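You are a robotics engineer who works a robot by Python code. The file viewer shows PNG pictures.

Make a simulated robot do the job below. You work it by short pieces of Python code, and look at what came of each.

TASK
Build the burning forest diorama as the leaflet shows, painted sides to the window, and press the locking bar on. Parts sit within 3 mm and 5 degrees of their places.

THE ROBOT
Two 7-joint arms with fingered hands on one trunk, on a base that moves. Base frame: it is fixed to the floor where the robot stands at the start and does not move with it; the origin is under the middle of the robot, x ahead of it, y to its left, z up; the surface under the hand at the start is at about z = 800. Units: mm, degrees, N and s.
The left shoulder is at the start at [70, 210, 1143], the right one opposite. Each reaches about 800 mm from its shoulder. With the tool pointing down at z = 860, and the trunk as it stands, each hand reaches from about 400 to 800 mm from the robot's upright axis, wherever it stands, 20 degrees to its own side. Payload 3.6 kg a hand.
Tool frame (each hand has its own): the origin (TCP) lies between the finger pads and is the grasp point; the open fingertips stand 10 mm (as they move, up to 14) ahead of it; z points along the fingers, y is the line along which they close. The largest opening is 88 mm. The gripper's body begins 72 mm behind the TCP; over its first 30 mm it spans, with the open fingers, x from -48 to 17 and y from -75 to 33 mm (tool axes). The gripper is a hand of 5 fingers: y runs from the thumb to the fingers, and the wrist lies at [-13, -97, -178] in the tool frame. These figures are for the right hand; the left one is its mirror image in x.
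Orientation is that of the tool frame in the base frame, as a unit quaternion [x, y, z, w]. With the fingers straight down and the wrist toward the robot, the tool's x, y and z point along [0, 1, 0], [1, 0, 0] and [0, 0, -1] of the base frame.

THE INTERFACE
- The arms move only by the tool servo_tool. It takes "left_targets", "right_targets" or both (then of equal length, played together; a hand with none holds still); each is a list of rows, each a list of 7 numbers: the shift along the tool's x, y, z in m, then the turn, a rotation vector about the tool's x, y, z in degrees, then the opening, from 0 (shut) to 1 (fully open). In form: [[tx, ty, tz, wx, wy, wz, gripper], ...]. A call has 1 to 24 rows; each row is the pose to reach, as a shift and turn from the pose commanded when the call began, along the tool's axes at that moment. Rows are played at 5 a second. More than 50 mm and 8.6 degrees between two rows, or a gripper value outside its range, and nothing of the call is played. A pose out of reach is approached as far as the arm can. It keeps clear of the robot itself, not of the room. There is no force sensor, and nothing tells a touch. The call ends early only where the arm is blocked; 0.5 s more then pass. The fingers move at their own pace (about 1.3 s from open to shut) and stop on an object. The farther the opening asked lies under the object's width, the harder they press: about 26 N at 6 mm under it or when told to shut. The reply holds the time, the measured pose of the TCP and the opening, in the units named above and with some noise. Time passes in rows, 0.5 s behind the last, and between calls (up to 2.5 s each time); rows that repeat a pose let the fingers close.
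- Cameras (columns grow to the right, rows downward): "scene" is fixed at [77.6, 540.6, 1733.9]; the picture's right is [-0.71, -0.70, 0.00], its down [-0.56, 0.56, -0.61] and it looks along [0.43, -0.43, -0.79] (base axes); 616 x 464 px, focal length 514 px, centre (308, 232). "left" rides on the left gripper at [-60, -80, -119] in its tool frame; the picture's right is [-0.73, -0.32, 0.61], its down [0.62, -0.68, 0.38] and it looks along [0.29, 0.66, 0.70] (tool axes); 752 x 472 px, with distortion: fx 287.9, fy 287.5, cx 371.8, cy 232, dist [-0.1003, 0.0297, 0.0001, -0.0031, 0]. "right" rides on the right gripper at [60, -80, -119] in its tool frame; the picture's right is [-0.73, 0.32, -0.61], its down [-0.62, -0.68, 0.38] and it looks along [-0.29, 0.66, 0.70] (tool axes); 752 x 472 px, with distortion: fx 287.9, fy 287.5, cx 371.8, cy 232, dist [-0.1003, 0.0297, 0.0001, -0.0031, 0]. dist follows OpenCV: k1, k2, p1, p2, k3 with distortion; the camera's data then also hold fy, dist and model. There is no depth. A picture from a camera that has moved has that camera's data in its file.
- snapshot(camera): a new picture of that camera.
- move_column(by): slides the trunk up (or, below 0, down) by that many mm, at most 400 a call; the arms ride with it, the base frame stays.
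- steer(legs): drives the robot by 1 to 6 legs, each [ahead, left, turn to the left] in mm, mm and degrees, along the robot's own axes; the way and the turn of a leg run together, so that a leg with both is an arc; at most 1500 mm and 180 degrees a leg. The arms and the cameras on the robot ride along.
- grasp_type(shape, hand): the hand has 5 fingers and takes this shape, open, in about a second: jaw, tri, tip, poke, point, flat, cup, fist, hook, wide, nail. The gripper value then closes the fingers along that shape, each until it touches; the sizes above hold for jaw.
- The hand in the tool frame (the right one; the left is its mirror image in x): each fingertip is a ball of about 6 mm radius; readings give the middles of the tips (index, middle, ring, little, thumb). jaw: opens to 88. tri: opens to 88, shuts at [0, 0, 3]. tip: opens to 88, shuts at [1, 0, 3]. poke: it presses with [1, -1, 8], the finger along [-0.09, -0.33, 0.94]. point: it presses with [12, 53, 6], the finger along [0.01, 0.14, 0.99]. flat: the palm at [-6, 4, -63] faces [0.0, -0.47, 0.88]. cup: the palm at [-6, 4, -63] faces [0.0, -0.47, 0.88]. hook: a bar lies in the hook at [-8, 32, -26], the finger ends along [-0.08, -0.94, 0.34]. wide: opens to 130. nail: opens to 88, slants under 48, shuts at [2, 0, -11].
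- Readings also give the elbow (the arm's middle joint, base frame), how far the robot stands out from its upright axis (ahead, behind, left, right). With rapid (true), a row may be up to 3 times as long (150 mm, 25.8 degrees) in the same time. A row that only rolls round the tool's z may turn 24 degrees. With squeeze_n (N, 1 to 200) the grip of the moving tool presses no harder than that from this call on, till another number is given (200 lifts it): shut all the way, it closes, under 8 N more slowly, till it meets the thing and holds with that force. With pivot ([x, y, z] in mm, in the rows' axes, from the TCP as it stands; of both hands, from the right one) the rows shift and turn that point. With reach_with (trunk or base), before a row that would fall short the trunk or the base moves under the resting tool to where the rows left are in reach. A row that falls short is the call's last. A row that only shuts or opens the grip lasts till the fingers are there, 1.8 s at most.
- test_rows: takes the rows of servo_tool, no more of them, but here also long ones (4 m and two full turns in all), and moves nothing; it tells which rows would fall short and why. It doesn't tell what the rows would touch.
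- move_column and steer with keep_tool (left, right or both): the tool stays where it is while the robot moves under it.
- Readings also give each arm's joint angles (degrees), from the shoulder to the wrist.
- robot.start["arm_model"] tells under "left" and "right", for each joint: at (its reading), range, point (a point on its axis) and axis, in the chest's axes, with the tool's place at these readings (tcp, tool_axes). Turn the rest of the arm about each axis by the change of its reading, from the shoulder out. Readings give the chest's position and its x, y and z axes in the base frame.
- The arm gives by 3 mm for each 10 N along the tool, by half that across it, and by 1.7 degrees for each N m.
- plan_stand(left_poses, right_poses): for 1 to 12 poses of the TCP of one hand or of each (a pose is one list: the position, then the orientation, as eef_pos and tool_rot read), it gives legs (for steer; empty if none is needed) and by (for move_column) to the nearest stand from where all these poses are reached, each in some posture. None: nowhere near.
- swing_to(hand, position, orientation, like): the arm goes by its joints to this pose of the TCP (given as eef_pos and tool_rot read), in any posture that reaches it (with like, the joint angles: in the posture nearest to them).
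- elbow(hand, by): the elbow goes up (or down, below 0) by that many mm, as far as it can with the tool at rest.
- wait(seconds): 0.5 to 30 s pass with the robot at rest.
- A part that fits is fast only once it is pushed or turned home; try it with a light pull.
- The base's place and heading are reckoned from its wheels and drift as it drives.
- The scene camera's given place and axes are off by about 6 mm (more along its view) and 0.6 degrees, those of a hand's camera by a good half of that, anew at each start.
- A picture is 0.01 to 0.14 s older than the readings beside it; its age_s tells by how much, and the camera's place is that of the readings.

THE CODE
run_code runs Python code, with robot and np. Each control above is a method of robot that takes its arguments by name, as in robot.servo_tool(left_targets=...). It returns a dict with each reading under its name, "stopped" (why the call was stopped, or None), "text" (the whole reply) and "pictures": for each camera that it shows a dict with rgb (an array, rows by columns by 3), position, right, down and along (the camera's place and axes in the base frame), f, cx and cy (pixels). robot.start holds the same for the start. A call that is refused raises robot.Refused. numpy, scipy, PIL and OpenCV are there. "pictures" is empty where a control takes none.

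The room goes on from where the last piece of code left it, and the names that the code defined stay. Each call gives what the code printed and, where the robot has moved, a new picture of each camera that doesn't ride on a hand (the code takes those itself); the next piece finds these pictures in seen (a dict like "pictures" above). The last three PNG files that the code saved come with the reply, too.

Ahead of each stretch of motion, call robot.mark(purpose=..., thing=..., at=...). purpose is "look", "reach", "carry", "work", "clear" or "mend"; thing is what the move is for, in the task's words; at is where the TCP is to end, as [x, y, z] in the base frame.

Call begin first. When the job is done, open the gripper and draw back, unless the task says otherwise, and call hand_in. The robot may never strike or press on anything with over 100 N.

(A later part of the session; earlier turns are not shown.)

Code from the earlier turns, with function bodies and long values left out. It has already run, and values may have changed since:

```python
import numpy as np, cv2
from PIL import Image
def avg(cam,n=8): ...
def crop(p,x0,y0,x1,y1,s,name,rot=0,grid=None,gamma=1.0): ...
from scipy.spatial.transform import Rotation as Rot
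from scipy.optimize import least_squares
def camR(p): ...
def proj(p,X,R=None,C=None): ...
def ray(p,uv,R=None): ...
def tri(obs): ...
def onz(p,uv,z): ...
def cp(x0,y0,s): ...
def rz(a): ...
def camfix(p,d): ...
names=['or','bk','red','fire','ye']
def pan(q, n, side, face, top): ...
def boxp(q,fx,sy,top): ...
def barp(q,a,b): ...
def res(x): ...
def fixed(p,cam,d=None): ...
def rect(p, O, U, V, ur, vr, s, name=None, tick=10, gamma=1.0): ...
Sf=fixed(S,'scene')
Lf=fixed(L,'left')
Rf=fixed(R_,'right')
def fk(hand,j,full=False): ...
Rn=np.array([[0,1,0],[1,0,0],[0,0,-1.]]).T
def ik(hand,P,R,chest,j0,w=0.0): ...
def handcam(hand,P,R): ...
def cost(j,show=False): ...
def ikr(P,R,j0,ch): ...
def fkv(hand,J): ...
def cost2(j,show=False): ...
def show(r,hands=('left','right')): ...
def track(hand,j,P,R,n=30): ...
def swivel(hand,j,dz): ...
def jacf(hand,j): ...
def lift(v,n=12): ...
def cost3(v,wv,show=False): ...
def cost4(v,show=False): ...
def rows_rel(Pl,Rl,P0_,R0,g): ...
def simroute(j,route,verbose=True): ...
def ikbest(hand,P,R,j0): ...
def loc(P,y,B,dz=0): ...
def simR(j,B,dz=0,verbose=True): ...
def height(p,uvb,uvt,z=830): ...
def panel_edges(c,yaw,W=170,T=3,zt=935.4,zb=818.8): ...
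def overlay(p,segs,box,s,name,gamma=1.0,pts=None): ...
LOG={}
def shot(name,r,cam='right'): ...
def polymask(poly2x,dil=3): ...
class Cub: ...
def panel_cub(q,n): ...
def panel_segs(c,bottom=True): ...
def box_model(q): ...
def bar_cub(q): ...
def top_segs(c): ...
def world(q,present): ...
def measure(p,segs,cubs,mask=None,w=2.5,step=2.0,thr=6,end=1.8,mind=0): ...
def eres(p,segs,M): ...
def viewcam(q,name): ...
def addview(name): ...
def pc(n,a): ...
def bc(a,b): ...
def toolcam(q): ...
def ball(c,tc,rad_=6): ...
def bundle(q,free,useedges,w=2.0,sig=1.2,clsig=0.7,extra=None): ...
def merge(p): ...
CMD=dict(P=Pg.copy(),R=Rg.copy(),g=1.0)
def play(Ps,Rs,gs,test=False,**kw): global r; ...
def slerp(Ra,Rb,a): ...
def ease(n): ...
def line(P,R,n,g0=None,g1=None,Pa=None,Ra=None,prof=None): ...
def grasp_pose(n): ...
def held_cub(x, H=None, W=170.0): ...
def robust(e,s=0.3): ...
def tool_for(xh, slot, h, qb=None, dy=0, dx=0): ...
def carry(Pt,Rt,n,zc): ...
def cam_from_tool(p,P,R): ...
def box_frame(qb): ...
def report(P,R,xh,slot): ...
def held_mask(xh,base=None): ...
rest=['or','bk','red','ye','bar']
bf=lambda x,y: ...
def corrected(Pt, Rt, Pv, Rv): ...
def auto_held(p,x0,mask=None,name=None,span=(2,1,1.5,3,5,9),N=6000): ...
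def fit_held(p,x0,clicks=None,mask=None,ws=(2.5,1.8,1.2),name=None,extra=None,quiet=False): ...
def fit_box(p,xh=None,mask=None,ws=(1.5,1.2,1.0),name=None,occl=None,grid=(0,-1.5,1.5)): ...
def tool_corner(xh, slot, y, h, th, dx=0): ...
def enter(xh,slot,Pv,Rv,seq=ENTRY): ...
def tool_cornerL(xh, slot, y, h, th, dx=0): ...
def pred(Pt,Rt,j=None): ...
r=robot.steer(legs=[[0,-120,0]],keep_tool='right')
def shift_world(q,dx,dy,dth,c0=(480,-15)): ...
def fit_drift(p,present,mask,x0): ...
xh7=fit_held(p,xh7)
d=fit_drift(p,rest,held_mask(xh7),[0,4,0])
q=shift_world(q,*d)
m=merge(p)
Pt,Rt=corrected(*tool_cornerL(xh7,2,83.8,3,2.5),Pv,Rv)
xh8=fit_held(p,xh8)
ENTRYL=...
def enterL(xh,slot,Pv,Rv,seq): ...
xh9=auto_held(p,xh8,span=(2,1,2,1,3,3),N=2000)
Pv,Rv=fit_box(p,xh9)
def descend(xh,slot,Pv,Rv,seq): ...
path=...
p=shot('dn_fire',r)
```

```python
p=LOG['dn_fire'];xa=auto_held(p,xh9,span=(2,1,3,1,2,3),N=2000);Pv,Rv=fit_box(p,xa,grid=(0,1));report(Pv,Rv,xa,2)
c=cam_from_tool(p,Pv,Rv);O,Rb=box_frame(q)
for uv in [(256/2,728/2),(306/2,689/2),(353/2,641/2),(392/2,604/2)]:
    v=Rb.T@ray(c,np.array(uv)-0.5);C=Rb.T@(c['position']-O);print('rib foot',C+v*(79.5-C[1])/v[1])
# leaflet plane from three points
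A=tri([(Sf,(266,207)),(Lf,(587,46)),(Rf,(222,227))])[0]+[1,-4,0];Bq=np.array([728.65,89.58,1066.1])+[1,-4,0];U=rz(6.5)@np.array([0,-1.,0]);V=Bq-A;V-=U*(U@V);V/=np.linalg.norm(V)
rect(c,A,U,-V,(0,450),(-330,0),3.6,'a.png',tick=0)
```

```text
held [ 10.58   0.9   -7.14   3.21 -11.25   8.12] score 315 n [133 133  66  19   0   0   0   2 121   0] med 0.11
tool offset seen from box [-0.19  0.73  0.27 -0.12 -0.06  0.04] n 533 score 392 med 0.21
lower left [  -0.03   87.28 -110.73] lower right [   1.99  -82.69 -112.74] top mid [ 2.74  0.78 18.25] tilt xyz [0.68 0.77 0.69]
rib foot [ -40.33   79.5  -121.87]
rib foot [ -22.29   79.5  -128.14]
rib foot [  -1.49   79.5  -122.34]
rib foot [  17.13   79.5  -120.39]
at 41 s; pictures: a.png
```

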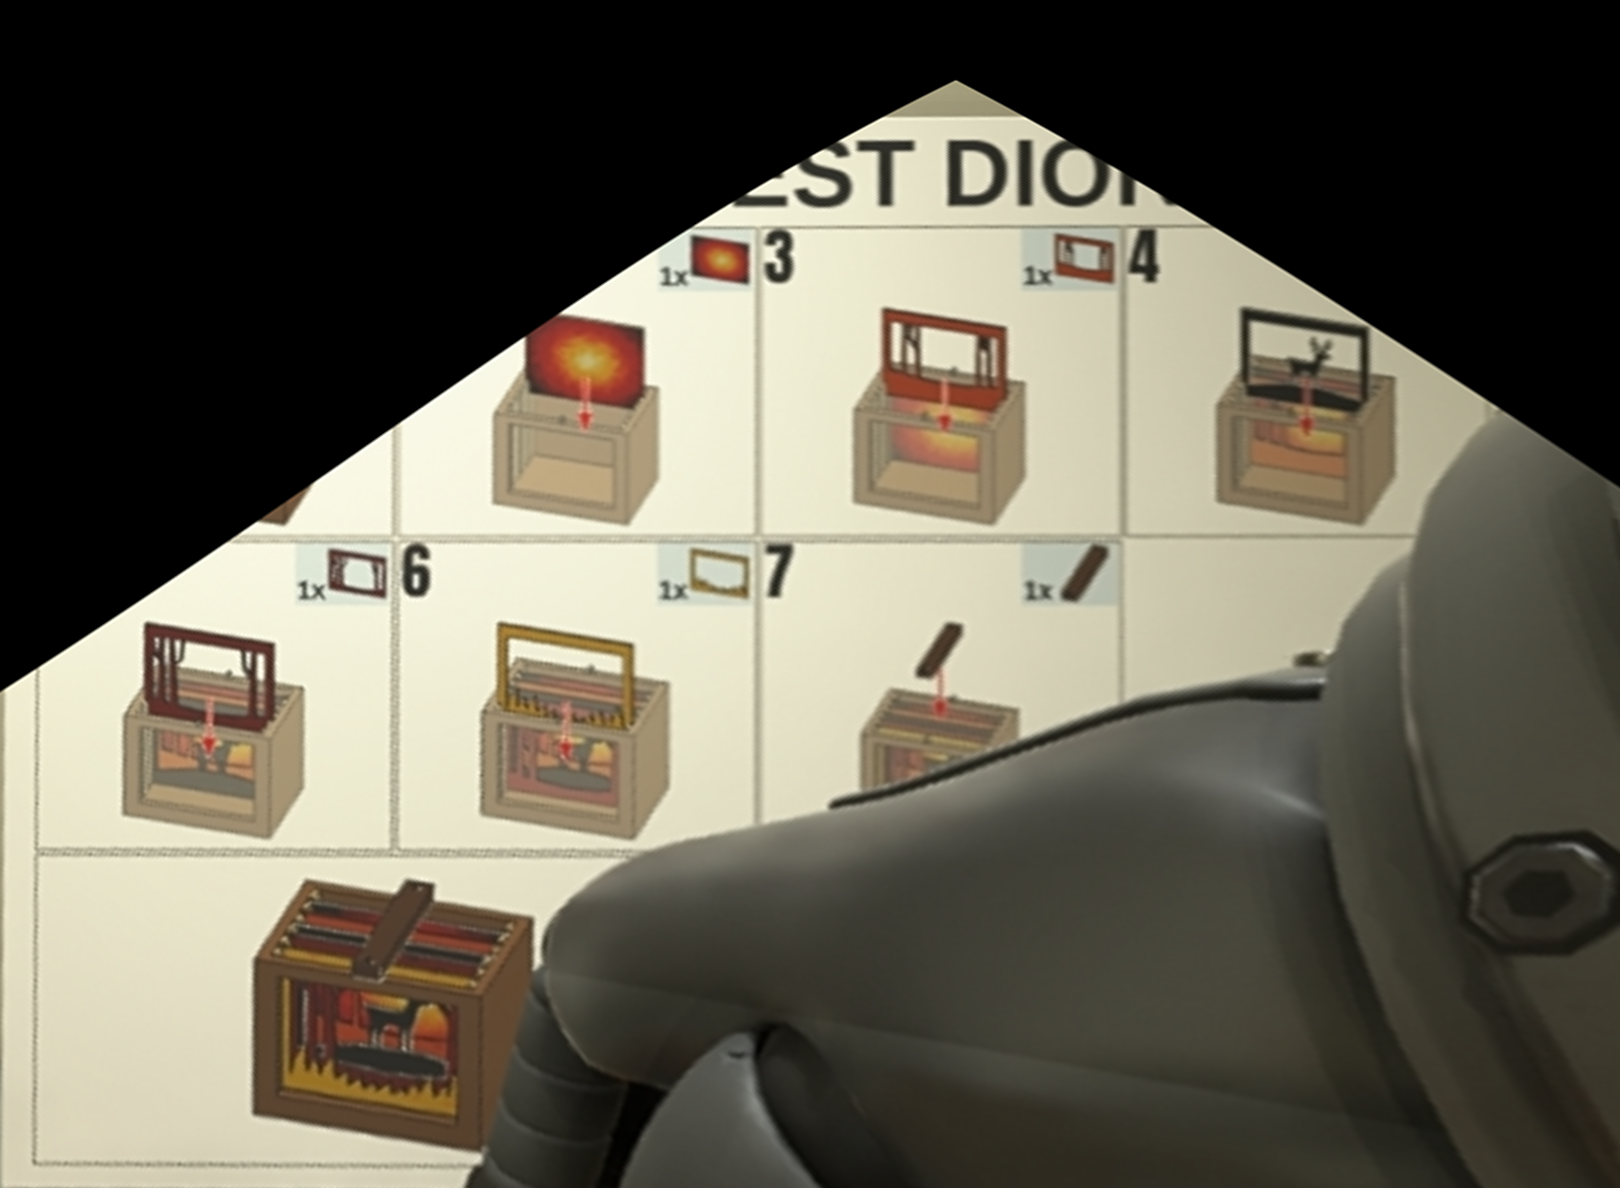

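```python
Pa=CMD['P'].copy();Ra=CMD['R'].copy();Pt=Pa+[0,8,40];Rt=rz(7.5)@Rn
robot.mark(purpose='clear',thing='fire panel',at=Pt.round(1).tolist())
Ps,Rs,gs=line(Pt,Rt,5,g0=0.12,g1=0.35,prof=np.array([0.1,0.3,0.6,0.87,1]))
Ps[0][1]=Pa[1];Rs[0]=Ra;gs[0]=0.12
play([Pa]+Ps,[Ra]+Rs,[0.12]+gs)
p=shot('rel_fire',r);crop(p,0,0,752,472,2,'a.png',gamma=0.75)
```

```text
t 43.7 stopped None chest [-38.9, 306.3, 1293.7] base [-39.8, 305.8, 0.3] out [613.0, 267.0, 581.0, 547.0]
  right [521.3, -15.3, 995.7] [0.09 0.08 7.13] open 28.3 j [91.2, 64.6, -113.6, 98.8, -120.6, 37.2, -134.6] elb [188.4, -169.6, 1285.9]
  cmd [521.71 -12.67 995.23] tips [[4.2, 21.2, 3.4], [-9.2, 21.2, 3.7], [-23.3, 21.4, 0.6], [-35.2, 22.6, -9.1], [-0.3, -21.7, 2.9]]
at 44 s; pictures: scene, a.png
```

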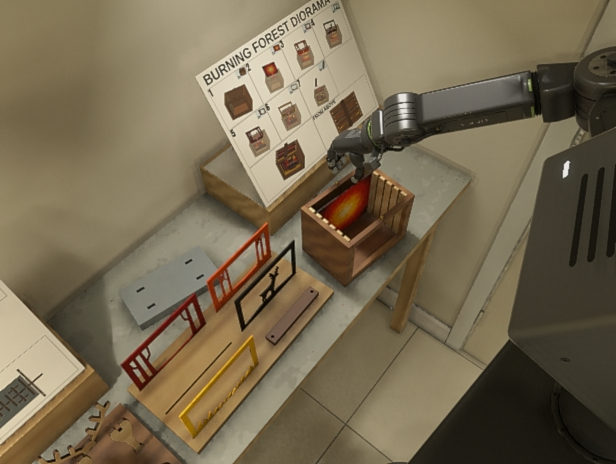

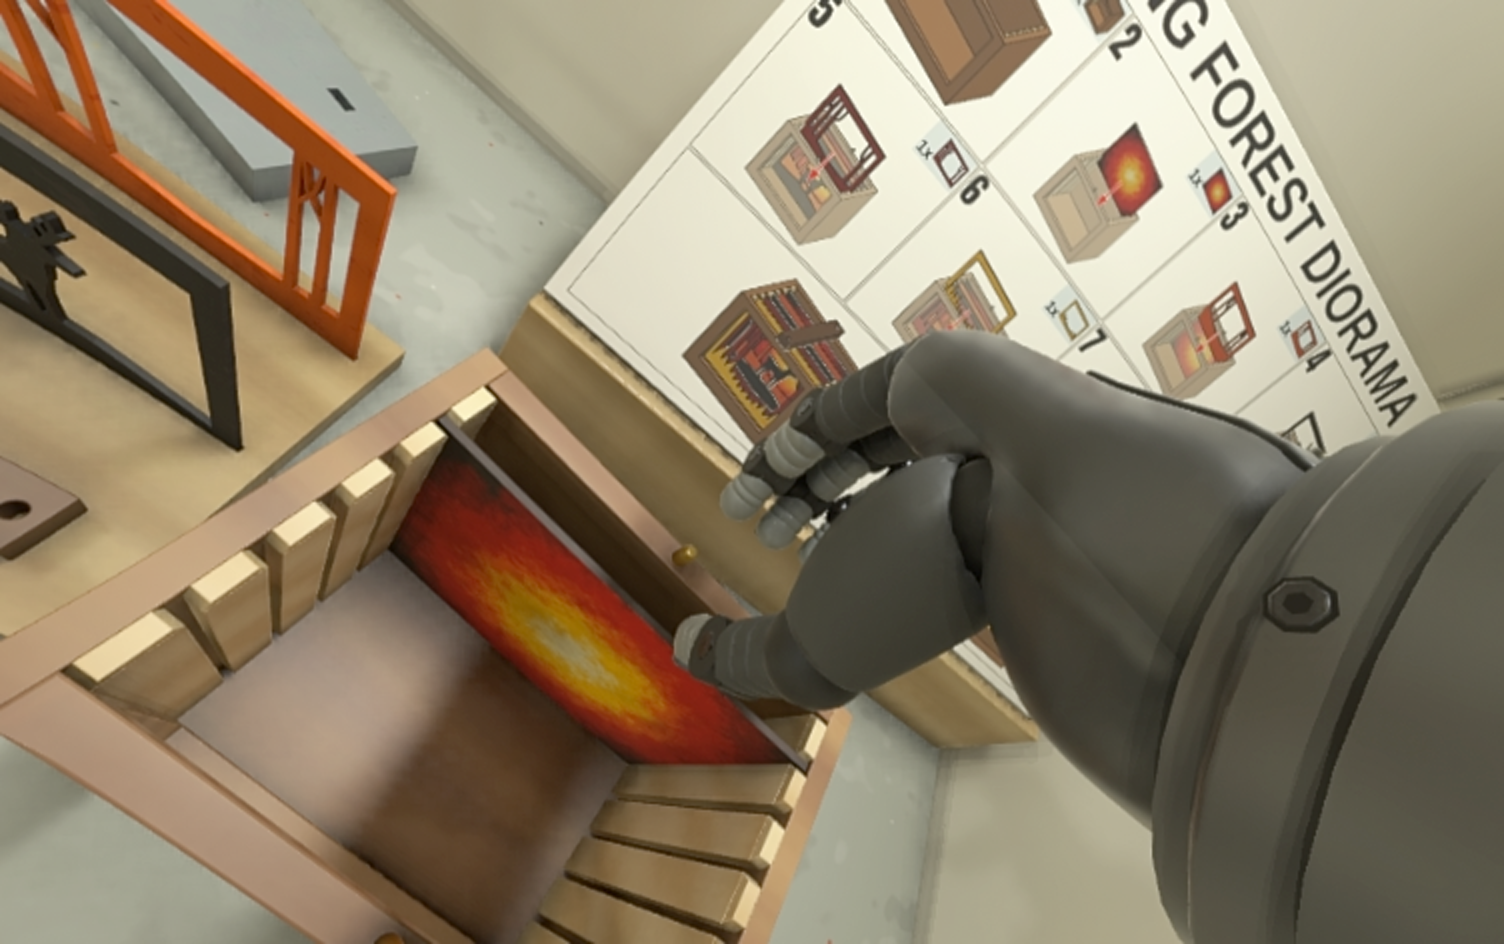

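```python
MIDR=polymask([(715,500),(745,445),(800,395),(890,355),(920,332),(960,325),(1090,368),(1250,415),(1310,450),(1400,432),(1504,395),(1504,944),(1175,944),(1150,820),(1090,775),(1020,710),(985,630),(850,705),(800,712),(720,695),(670,665),(672,618),(780,608),(800,555),(765,550)],4)
def seated(q,slot,z=-1.,dx=0.,dy=0.):
    O,Rb=box_frame(q);return Cub(O+Rb@[slot*19+dx,dy,z-65],Rb,[1.5,85,65])
def floor_segs(q):
    f=box_model(q)[2];zf=q['zf'];o=[]
    for k in range(6):
        x0=(k-3)*19+1.9 if k>0 else -56;x1=(k-2)*19-1.9 if k<5 else 56
        for b in(1,-1): o.append((f(x0,b*q['rf'],zf),f(x1,b*q['rf'],zf)))
    return o
q['zf']=-131.;q['rf']=79.5
BV=[('st2_fire',held_mask(xh7),[]),('al3_fire',held_mask(xh8),[]),('in2_fire',held_mask(xh9),[]),('dn_fire',held_mask(xa),[]),('rel_fire',MIDR,[seated(q,2)])]
poses={}
for n,mk,oc in BV: poses[n]=fit_box(LOG[n],None,mask=mk,occl=oc,grid=(0,1))
dims=['wi','ri','mouth','rend','bW','bD','di','zrib','zf','pitch']
def boxall(qq): sg=box_model(qq)[0];return np.array(list(sg)+floor_segs(qq))
x=np.r_[[q[k] for k in dims],np.zeros(6*len(BV))];nd=len(dims)
def unpack(x):
    qq=dict(q);qq.update(zip(dims,x[:nd]));cs=[]
    for i,(n,_,_) in enumerate(BV):
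        d=x[nd+6*i:nd+6*i+6];P,R=poses[n];cs.append(cam_from_tool(LOG[n],P+d[:3],Rot.from_rotvec(d[3:],degrees=True).as_matrix()@R))
    return qq,cs
for w in(2.5,1.5,1.0):
    qq,cs=unpack(x);sg=boxall(qq);Ms=[measure(c,sg,box_model(qq)[1]+oc,mk,w=w,step=1.5) for c,(n,mk,oc) in zip(cs,BV)];wt=np.ones(len(sg));wt[:10]=0.4
    def f(x):
        qq,cs=unpack(x);sg=boxall(qq);d=x[nd:].reshape(-1,6)
        return np.concatenate([wt[M[:,0].astype(int)]*robust(eres(c,sg,M))/0.6 for c,M in zip(cs,Ms)]+[(d[:,:3]/1.5).ravel(),(d[:,3:]/0.12).ravel(),[(qq['pitch']-19)/0.02]])
    x=least_squares(f,x,max_nfev=15,x_scale='jac').x
qq,cs=unpack(x);print({k:round(qq[k],2) for k in dims});print(x[nd:].reshape(-1,6))
for c,M in zip(cs,Ms): print(np.median(abs(eres(c,boxall(qq),M))).round(2),end=' ')
overlay(cs[-1],list(boxall(qq))+top_segs(seated(qq,2)),(0,160,440,472),3.5,'a.png',gamma=0.7)
```

```text
tool offset seen from box [ 0.24  0.05 -0.46 -0.    0.03  0.01] n 352 score 349 med 0.05
tool offset seen from box [ 0.58  1.04 -0.7  -0.01  0.02  0.  ] n 324 score 314 med 0.07
tool offset seen from box [ 0.67  1.02  0.63 -0.02  0.01  0.04] n 326 score 333 med 0.07
tool offset seen from box [-0.19  0.71  0.27 -0.1  -0.06  0.04] n 518 score 377 med 0.22
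tool offset seen from box [ 0.61  1.13 -0.43 -0.06 -0.02  0.05] n 534 score 511 med 0.13
{'wi': np.float64(85.29), 'ri': np.float64(79.77), 'mouth': np.float64(7.6), 'rend': np.float64(57.99), 'bW': np.float64(191.1), 'bD': np.float64(132.49), 'di': np.float64(56.94), 'zrib': np.float64(-0.09), 'zf': np.float64(-129.5), 'pitch': np.float64(18.99)}
[[ 0.18  0.01 -0.75 -0.08  0.01 -0.02]
 [ 0.21  0.1  -0.62 -0.09  0.02 -0.01]
 [ 0.17  0.03 -0.56 -0.06 -0.   -0.01]
 [ 0.21 -0.07 -0.26  0.02  0.1   0.03]
 [ 0.17 -0.12 -0.37 -0.04  0.04 -0.01]]
0.14 0.12 0.11 0.1 0.15
at 44 s; pictures: a.png
```

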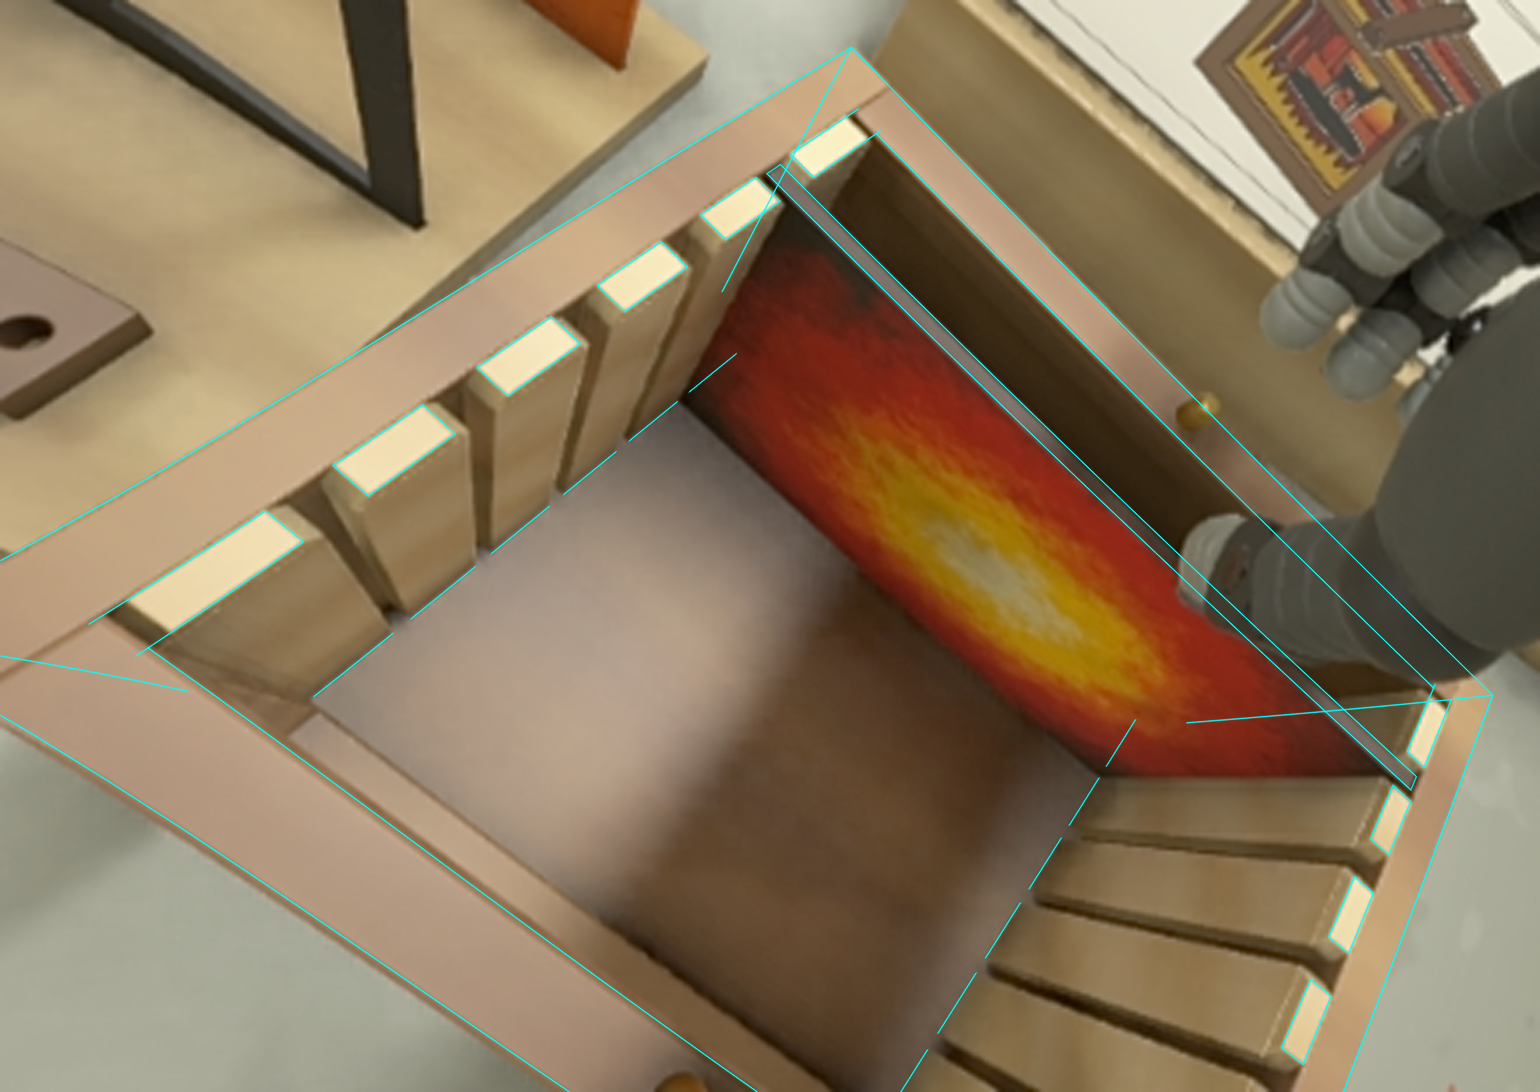

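```python
ds=[fit_drift(LOG[n],rest,mk,[-0.3,-0.7,0]) for n,mk,_ in BV];d=np.mean(ds,0);print(d);q=shift_world(q,*d)
Pk,Rk=grasp_pose('or');print(Pk)
robot.mark(purpose='reach',thing='orange panel',at=Pk.round(1).tolist())
r=robot.grasp_type(shape='tri',hand='right');show(r,['right']);print(r['right_fingertips']);CMD['g']=1.0
def reach_path(Pk,Rk,n,zc,g1=0.25,ndown=5):
    # across at height zc, rounding into a straight way down at the end
    Pa,Ra=CMD['P'],CMD['R'];N=n+ndown-2;Ps=[];Rs=[];gs=[]
    for i in range(1,N+1):
        t=0.5-0.5*np.cos(np.pi*min(1,i/n));P=Pa+(Pk-Pa)*t
        u=np.clip((i-(N-ndown))/ndown,0,1);u=0.5-0.5*np.cos(np.pi*u)
        zz=Pa[2]+(zc-Pa[2])*min(1,i/max(1,n-3));P[2]=zz+(Pk[2]-zz)*u
        Ps.append(P);Rs.append(slerp(Ra,Rk,t));gs.append(CMD['g']+(g1-CMD['g'])*min(1,i/max(1,n-2)))
    return Ps,Rs,gs
path=reach_path(Pk+[0,0,0.3],Rk,10,975,ndown=6);print(np.round(path[0]).tolist());play(*path,test=True)
play(*path)
p=shot('pre_or',r);m=merge(p);c=cam_from_tool(p,m['Pm'],m['Rm']);overlay(c,world(q,rest)[0],(0,0,752,472),2,'a.png',gamma=0.8)
```

```text
drift (np.float64(677.5691902418524), array([0., 0., 0.]), np.float64(0.12817435045243852), 1061)
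drift (np.float64(591.2723468763324), array([-0.38, -0.82,  0.02]), np.float64(0.17033804900344057), 1031)
drift (np.float64(715.5944282891828), array([-0.38, -0.99,  0.14]), np.float64(0.1516782707910974), 1083)
drift (np.float64(880.6222278005293), array([-0.09, -0.63, -0.06]), np.float64(0.16252772087624892), 1399)
drift (np.float64(1250.6386640228407), array([-0.41, -0.93, -0.  ]), np.float64(0.09659653503380912), 1806)
[-0.25 -0.67  0.02]
[566.52 232.53 931.03]
t 44.6 stopped None chest [-38.9, 306.3, 1293.7] base [-39.8, 305.8, 0.3] out [625.0, 267.0, 582.0, 547.0]
  right [521.0, -15.1, 996.0] [0.09 0.08 7.13] open 83.1 j [91.2, 64.7, -113.5, 98.9, -120.6, 37.2, -134.6] elb [188.4, -169.6, 1285.9]
[[6.7, 49.1, 2.9], [-7.2, 49.4, 1.8], [-21.1, -5.5, -43.9], [-31.1, -7.6, -47.5], [0.2, -50.1, 2.2]]
[[523.0, -7.0, 992.0], [526.0, 11.0, 989.0], [531.0, 38.0, 987.0], [537.0, 72.0, 984.0], [544.0, 110.0, 981.0], [551.0, 148.0, 978.0], [557.0, 182.0, 975.0], [562.0, 209.0, 975.0], [565.0, 227.0, 972.0], [567.0, 233.0, 964.0], [567.0, 233.0, 953.0], [567.0, 233.0, 942.0], [567.0, 233.0, 934.0], [567.0, 233.0, 931.0]]
every row is in reach
t 48.5 stopped None chest [-37.6, 305.9, 1291.3] base [-39.8, 305.8, 0.3] out [657.0, 267.0, 583.0, 391.0]
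  right [565.8, 230.8, 930.8] [-0.08  0.09  7.22] open 22.5 j [79.6, 25.7, -108.6, 82.8, -136.6, 49.1, -104.7] elb [311.9, -8.9, 1231.4]
  cmd [566.52 232.53 931.33] tips [[7.5, 17.0, 2.7], [-6.9, 17.0, 3.5], [-21.7, -5.3, -47.1], [-30.2, -8.0, -51.9], [0.2, -17.5, 2.9]]
at 48 s; pictures: scene, a.png
```

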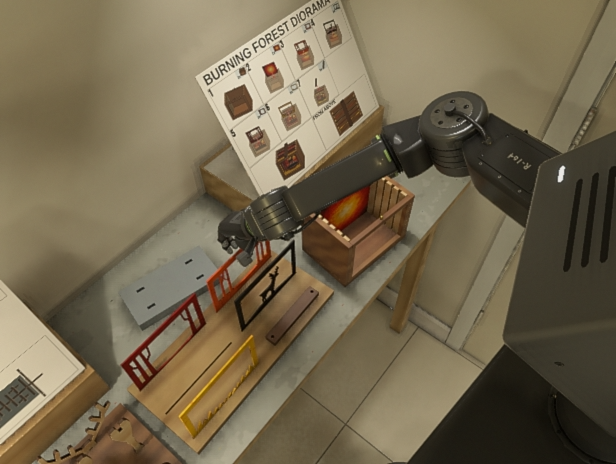

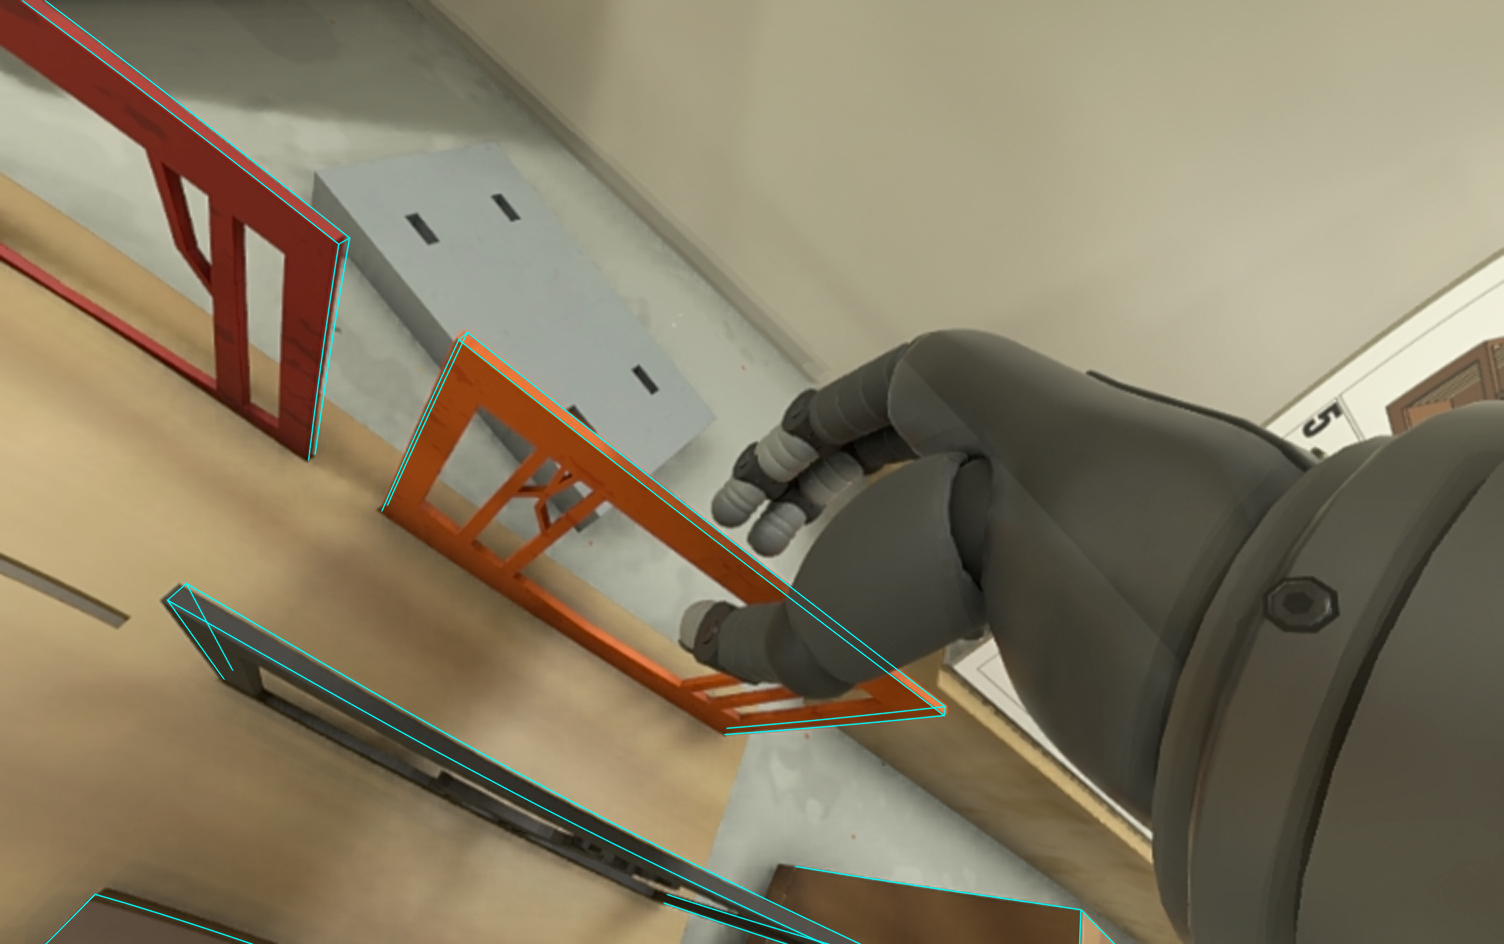

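```python
def grip_and_lift(thing,sq=8,H=163):
    Pa=CMD['P'].copy();Pu=Pa+[0,0,H]
    robot.mark(purpose='carry',thing=thing,at=Pu.round(1).tolist())
    a=np.array([4,11,22,40,65,95,125,150,165])/165;Ps,Rs,gs=line(Pu,CMD['R'],9,g0=0,g1=0,prof=a)
    play([Pa]+Ps,[CMD['R']]+Rs,[0.0]+gs,squeeze_n=sq)
grip_and_lift('orange panel')
p=shot('up_or',r);xo=auto_held(p,[0,-1,-4.3,0,0,0],name='a.png',span=(2,1,1.5,3,3,6),N=3000)
```

```text
t 52.0 stopped None chest [-38.2, 305.2, 1294.7] base [-39.8, 305.8, 0.3] out [649.0, 267.0, 582.0, 411.0]
  right [566.7, 231.4, 1092.2] [ 0.16 -0.01  7.7 ] open 0.0 j [96.4, 30.7, -102.9, 93.4, -119.0, 60.9, -113.9] elb [308.6, -35.7, 1319.8]
  cmd [ 566.52  232.53 1094.33] tips [[7.0, 2.1, 3.7], [-7.4, 5.5, 1.7], [-21.3, -4.5, -54.9], [-32.3, -3.9, -59.3], [0.2, -7.5, 3.3]]
held [ 0.77 -2.99 -4.81  2.36  1.24 -9.14] score 402 n [102 106  78  65   0   0   2   2 133   0] med 0.07
at 52 s; pictures: scene, a.png
```

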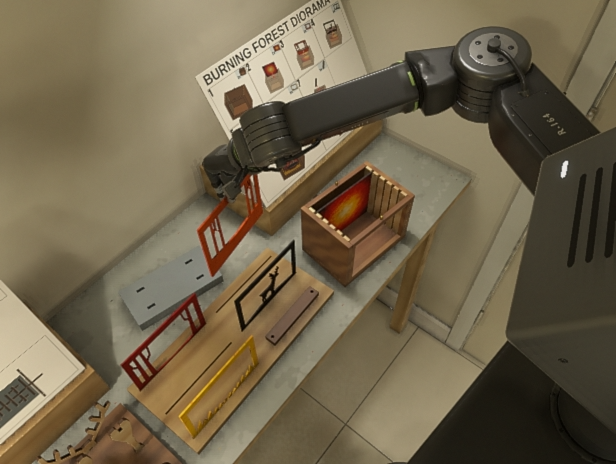

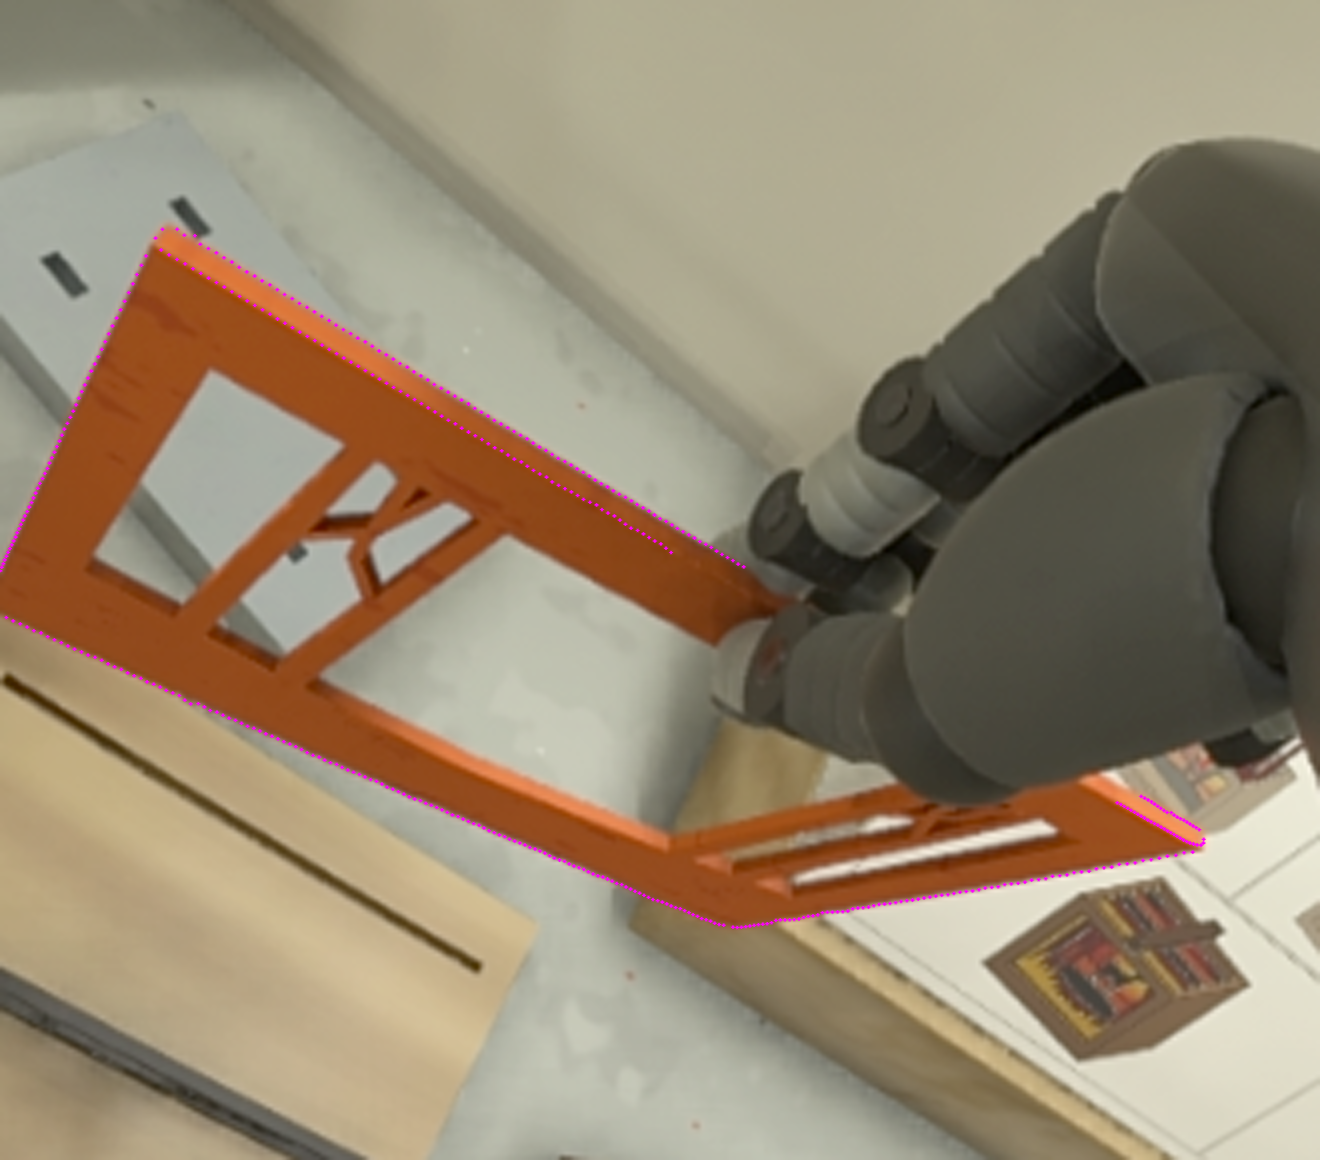

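```python
p=shot('up2_or',r);xo=fit_held(p,xo)
INBOX=[2]
def occ(): return [seated(q,s,0) for s in INBOX]
def carry_to(thing,xh,slot,n):
    Pt,Rt=tool_cornerL(xh,slot,83,7,2.5);path=carry(Pt,Rt,n,max(CMD['P'][2],Pt[2]+8));print(Pt,pred(Pt,Rt).round(0));play(*path,test=True)
    robot.mark(purpose='carry',thing=thing,at=Pt.round(1).tolist());play(*path)
def look(name,xh,slot,auto=True,pic='a.png'):
    p=shot(name,r);x=auto_held(p,xh,span=(1.5,1,1.5,2,3,4),N=2000) if auto else fit_held(p,xh)
    Pv,Rv=fit_box(p,x,grid=(0,-1,1),occl=occ());report(Pv,Rv,x,slot)
    if pic:
        c=held_cub(x);cc=Cub(Pv+Rv@c.c,Rv@c.R,c.h);im=overlay(cam_from_tool(p,Pv,Rv),[],(0,130,520,472),3,None,gamma=0.7,pts=proj(cam_from_tool(p,Pv,Rv),[cc.pt([-1,b,z]) for b in(1,-1) for z in(1,-1)]));Image.fromarray(im).save(pic)
    return x,Pv,Rv
carry_to('orange panel',xo,1,12)
xo1,Pv,Rv=look('over_or',xo,1)
```

```text
held [ 0.77 -2.98 -4.8   2.36  1.24 -9.14] score 402 n [102 106  78  65   0   0   2   2 133   0] med 0.07
[ 502.75  -10.8  1081.45] [ 100.   68. -109.  113. -129.   63. -112.]
every row is in reach
t 54.9 stopped None chest [-38.2, 303.8, 1295.9] base [-39.8, 305.8, 0.3] out [579.0, 267.0, 582.0, 554.0]
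  right [504.1, -12.4, 1081.2] [ -3.46  -2.94 -11.03] open 0.0 j [98.5, 67.7, -107.7, 113.2, -129.9, 63.4, -111.7] elb [174.0, -180.7, 1308.7]
  cmd [ 502.75  -10.8  1081.45] tips [[7.0, 2.1, 3.7], [-7.8, 4.0, 2.0], [-21.4, -2.7, -54.2], [-32.3, -3.9, -59.3], [0.3, -8.1, 2.4]]
held [ 1.26 -3.29 -5.51  1.93 -1.26 -4.35] score 401 n [126 117  78  64   0   0   2   2 120   0] med 0.08
tool offset seen from box [-0.63 -0.19  0.32 -0.02  0.02  0.06] n 372 score 387 med 0.07
lower left [ 7.9  75.72  4.74] lower right [ -6.43 -93.05  19.21] top mid [  0.15   2.49 141.49] tilt xyz [-4.88 -0.67 -4.8 ]
at 55 s; pictures: scene, a.png
```

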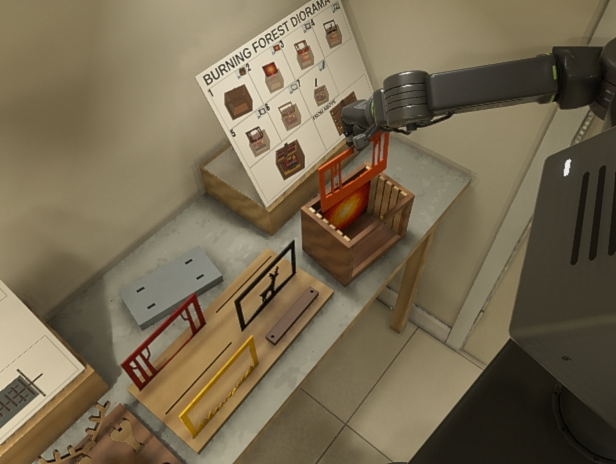

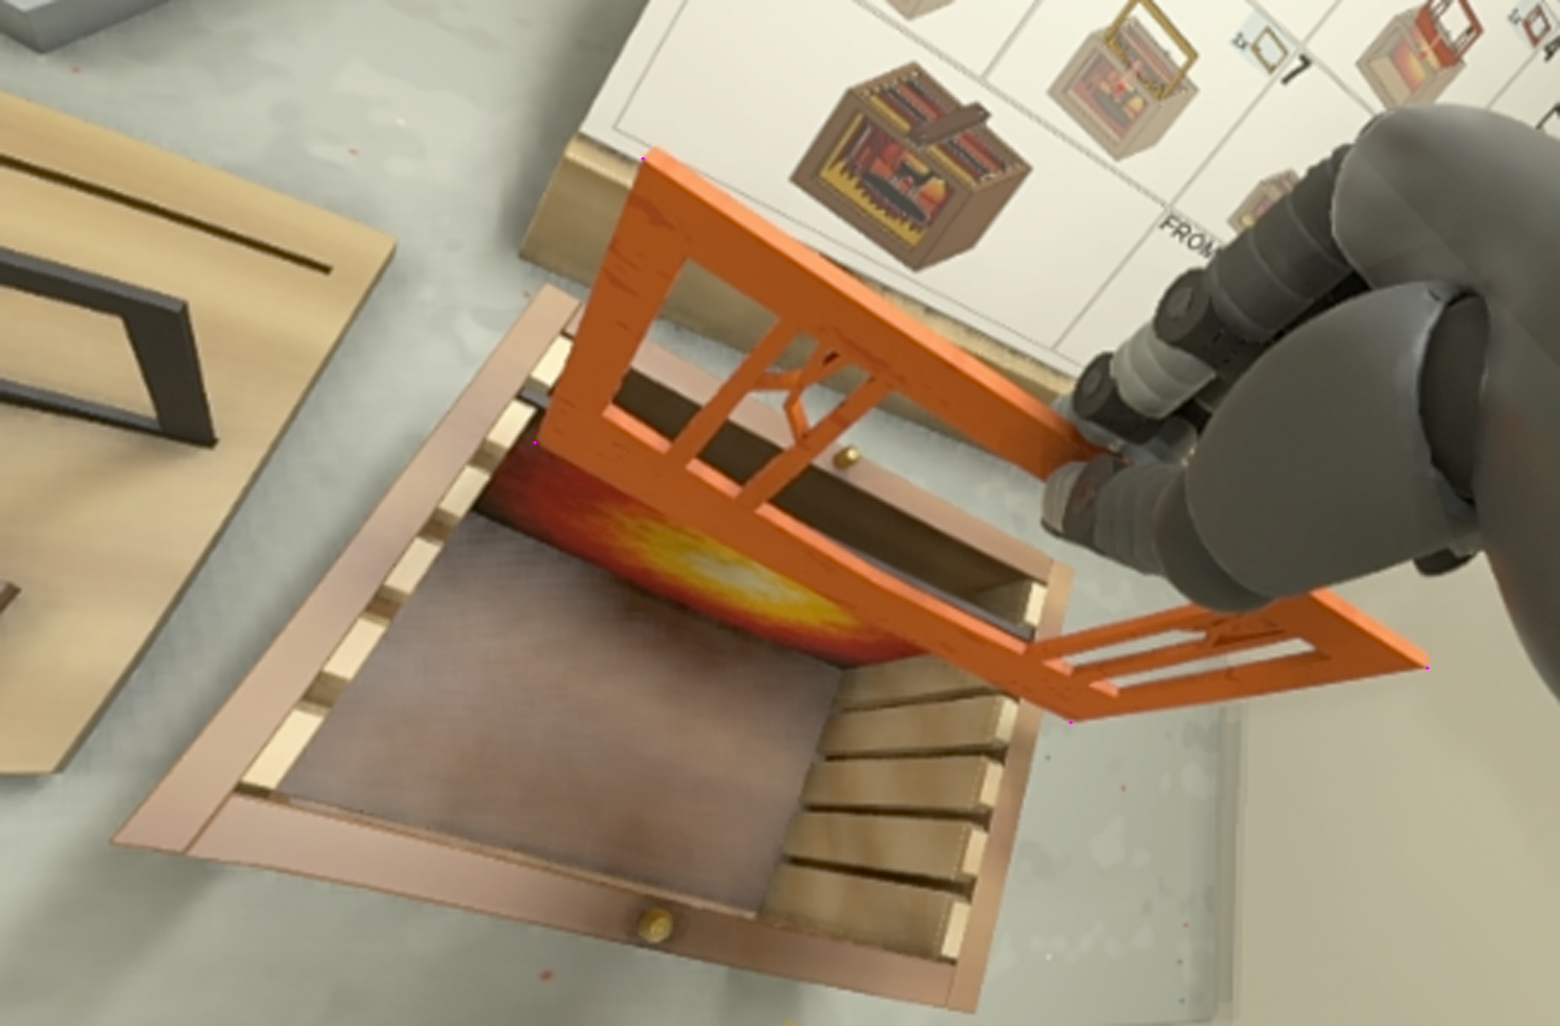

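```python
xo1,Pv,Rv=look('over2_or',xo1,1,auto=False,pic=None)
def align(thing,xh,slot,Pv,Rv,n=4,h=3.0):
    Pt,Rt=corrected(*tool_cornerL(xh,slot,82.8,h,2.5),Pv,Rv)
    robot.mark(purpose='carry',thing=thing,at=Pt.round(1).tolist());play(*line(Pt,Rt,n))
align('orange panel',xo1,1,Pv,Rv,5)
xo2,Pv,Rv=look('al_or',xo1,1)
```

```text
held [ 1.26 -3.29 -5.51  1.93 -1.26 -4.35] score 401 n [126 117  78  64   0   0   2   2 120   0] med 0.08
tool offset seen from box [-0.64 -0.2   0.32 -0.02  0.02  0.06] n 372 score 387 med 0.07
lower left [ 7.9  75.72  4.74] lower right [ -6.43 -93.05  19.21] top mid [  0.14   2.49 141.5 ] tilt xyz [-4.88 -0.67 -4.79]
t 56.5 stopped None chest [-38.2, 303.8, 1295.9] base [-39.8, 305.8, 0.3] out [580.0, 267.0, 582.0, 557.0]
  right [501.4, -11.5, 1075.0] [-1.35 -2.02 -6.22] open 0.0 j [97.8, 69.3, -107.7, 112.1, -126.7, 57.5, -117.8] elb [164.4, -182.9, 1303.7]
  cmd [ 502.76   -9.23 1076.42] tips [[7.0, 2.1, 3.7], [-7.8, 4.0, 2.0], [-21.4, -2.7, -54.2], [-32.3, -3.9, -59.3], [0.3, -8.1, 2.4]]
held [ 1.12 -3.21 -5.22  1.86 -1.43 -4.81] score 396 n [123 118  78  65   0   0   2   2 128   0] med 0.09
tool offset seen from box [ 0.71 -0.32  0.5  -0.01 -0.01 -0.01] n 315 score 306 med 0.06
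lower left [-1.14 81.36  1.01] lower right [  0.45 -88.42   9.53] top mid [ -0.43   2.99 135.11] tilt xyz [-2.88 -0.01  0.54]
at 56 s; pictures: scene, a.png
```

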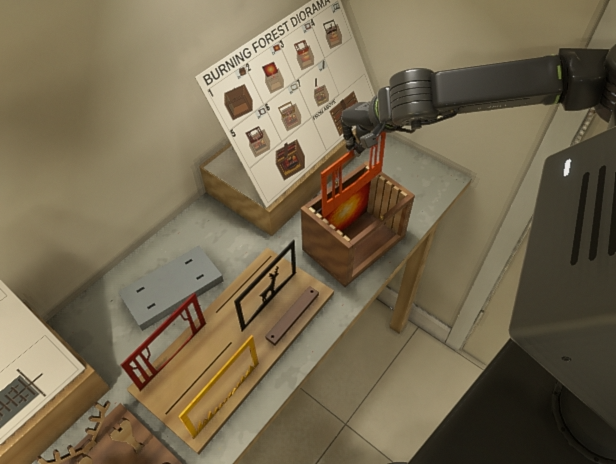

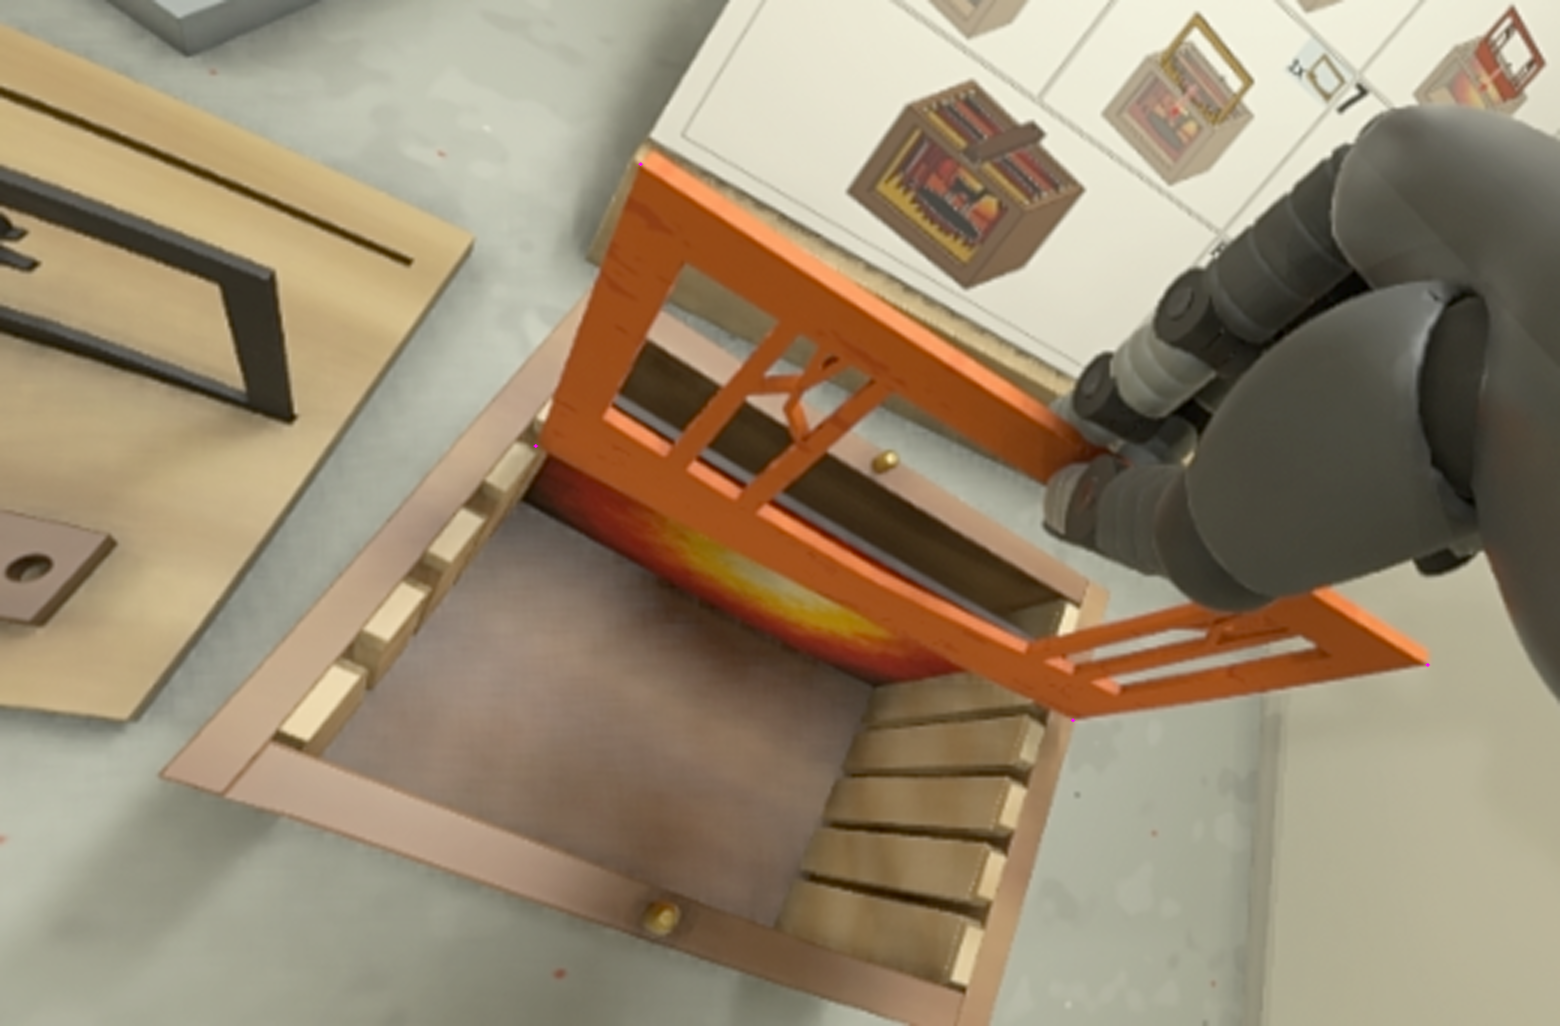

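```python
xo2,Pv,Rv=look('al2_or',xo2,1,auto=False,pic=None)
ENTRYL=[(82.2,0.0,2.9),(82.9,-2.6,2.9),(84.6,-3.8,2.9),(86.1,-4.4,2.9),(86.4,-6.0,2.9),(86.3,-9.0,2.9),(86.1,-12.0,2.7),(85.8,-14,2.4)]
def do_enter(thing,xh,slot,Pv,Rv):
    path=enterL(xh,slot,Pv,Rv,ENTRYL);robot.mark(purpose='carry',thing=thing+' into its slot',at=path[0][-1].round(1).tolist());play(*path)
do_enter('orange panel',xo2,1,Pv,Rv)
xo3,Pv,Rv=look('in_or',xo2,1)
```

```text
held [ 1.12 -3.21 -5.22  1.86 -1.43 -4.81] score 402 n [123 118  78  65   0   0   2   2 126   0] med 0.08
tool offset seen from box [ 0.71 -0.32  0.5  -0.01 -0.01 -0.01] n 315 score 306 med 0.06
lower left [-1.14 81.36  1.02] lower right [  0.45 -88.42   9.53] top mid [ -0.43   2.98 135.11] tilt xyz [-2.87 -0.01  0.54]
t 58.6 stopped None chest [-38.2, 303.8, 1295.9] base [-39.8, 305.8, 0.3] out [581.0, 267.0, 582.0, 556.0]
  right [503.3, -8.9, 1060.7] [-0.79 -1.75 -6.72] open 0.0 j [95.7, 68.6, -108.0, 111.4, -128.5, 56.1, -115.7] elb [167.3, -179.6, 1299.3]
  cmd [ 503.29   -5.9  1060.75] tips [[6.8, 3.7, 4.7], [-7.8, 4.0, 2.0], [-21.4, -2.7, -54.2], [-32.3, -3.9, -59.3], [0.3, -8.1, 2.4]]
held [ 1.05 -2.97 -5.34  1.97 -1.71 -4.54] score 388 n [125 118  76  62   0   0   2   2 120   0] med 0.09
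tool offset seen from box [-0.17  0.12  0.33  0.    0.   -0.01] n 329 score 324 med 0.06
lower left [  0.06  85.09 -13.4 ] lower right [ -0.39 -84.75  -5.98] top mid [  0.51   5.84 120.18] tilt xyz [-2.5   0.29 -0.16]
at 59 s; pictures: scene, a.png
```

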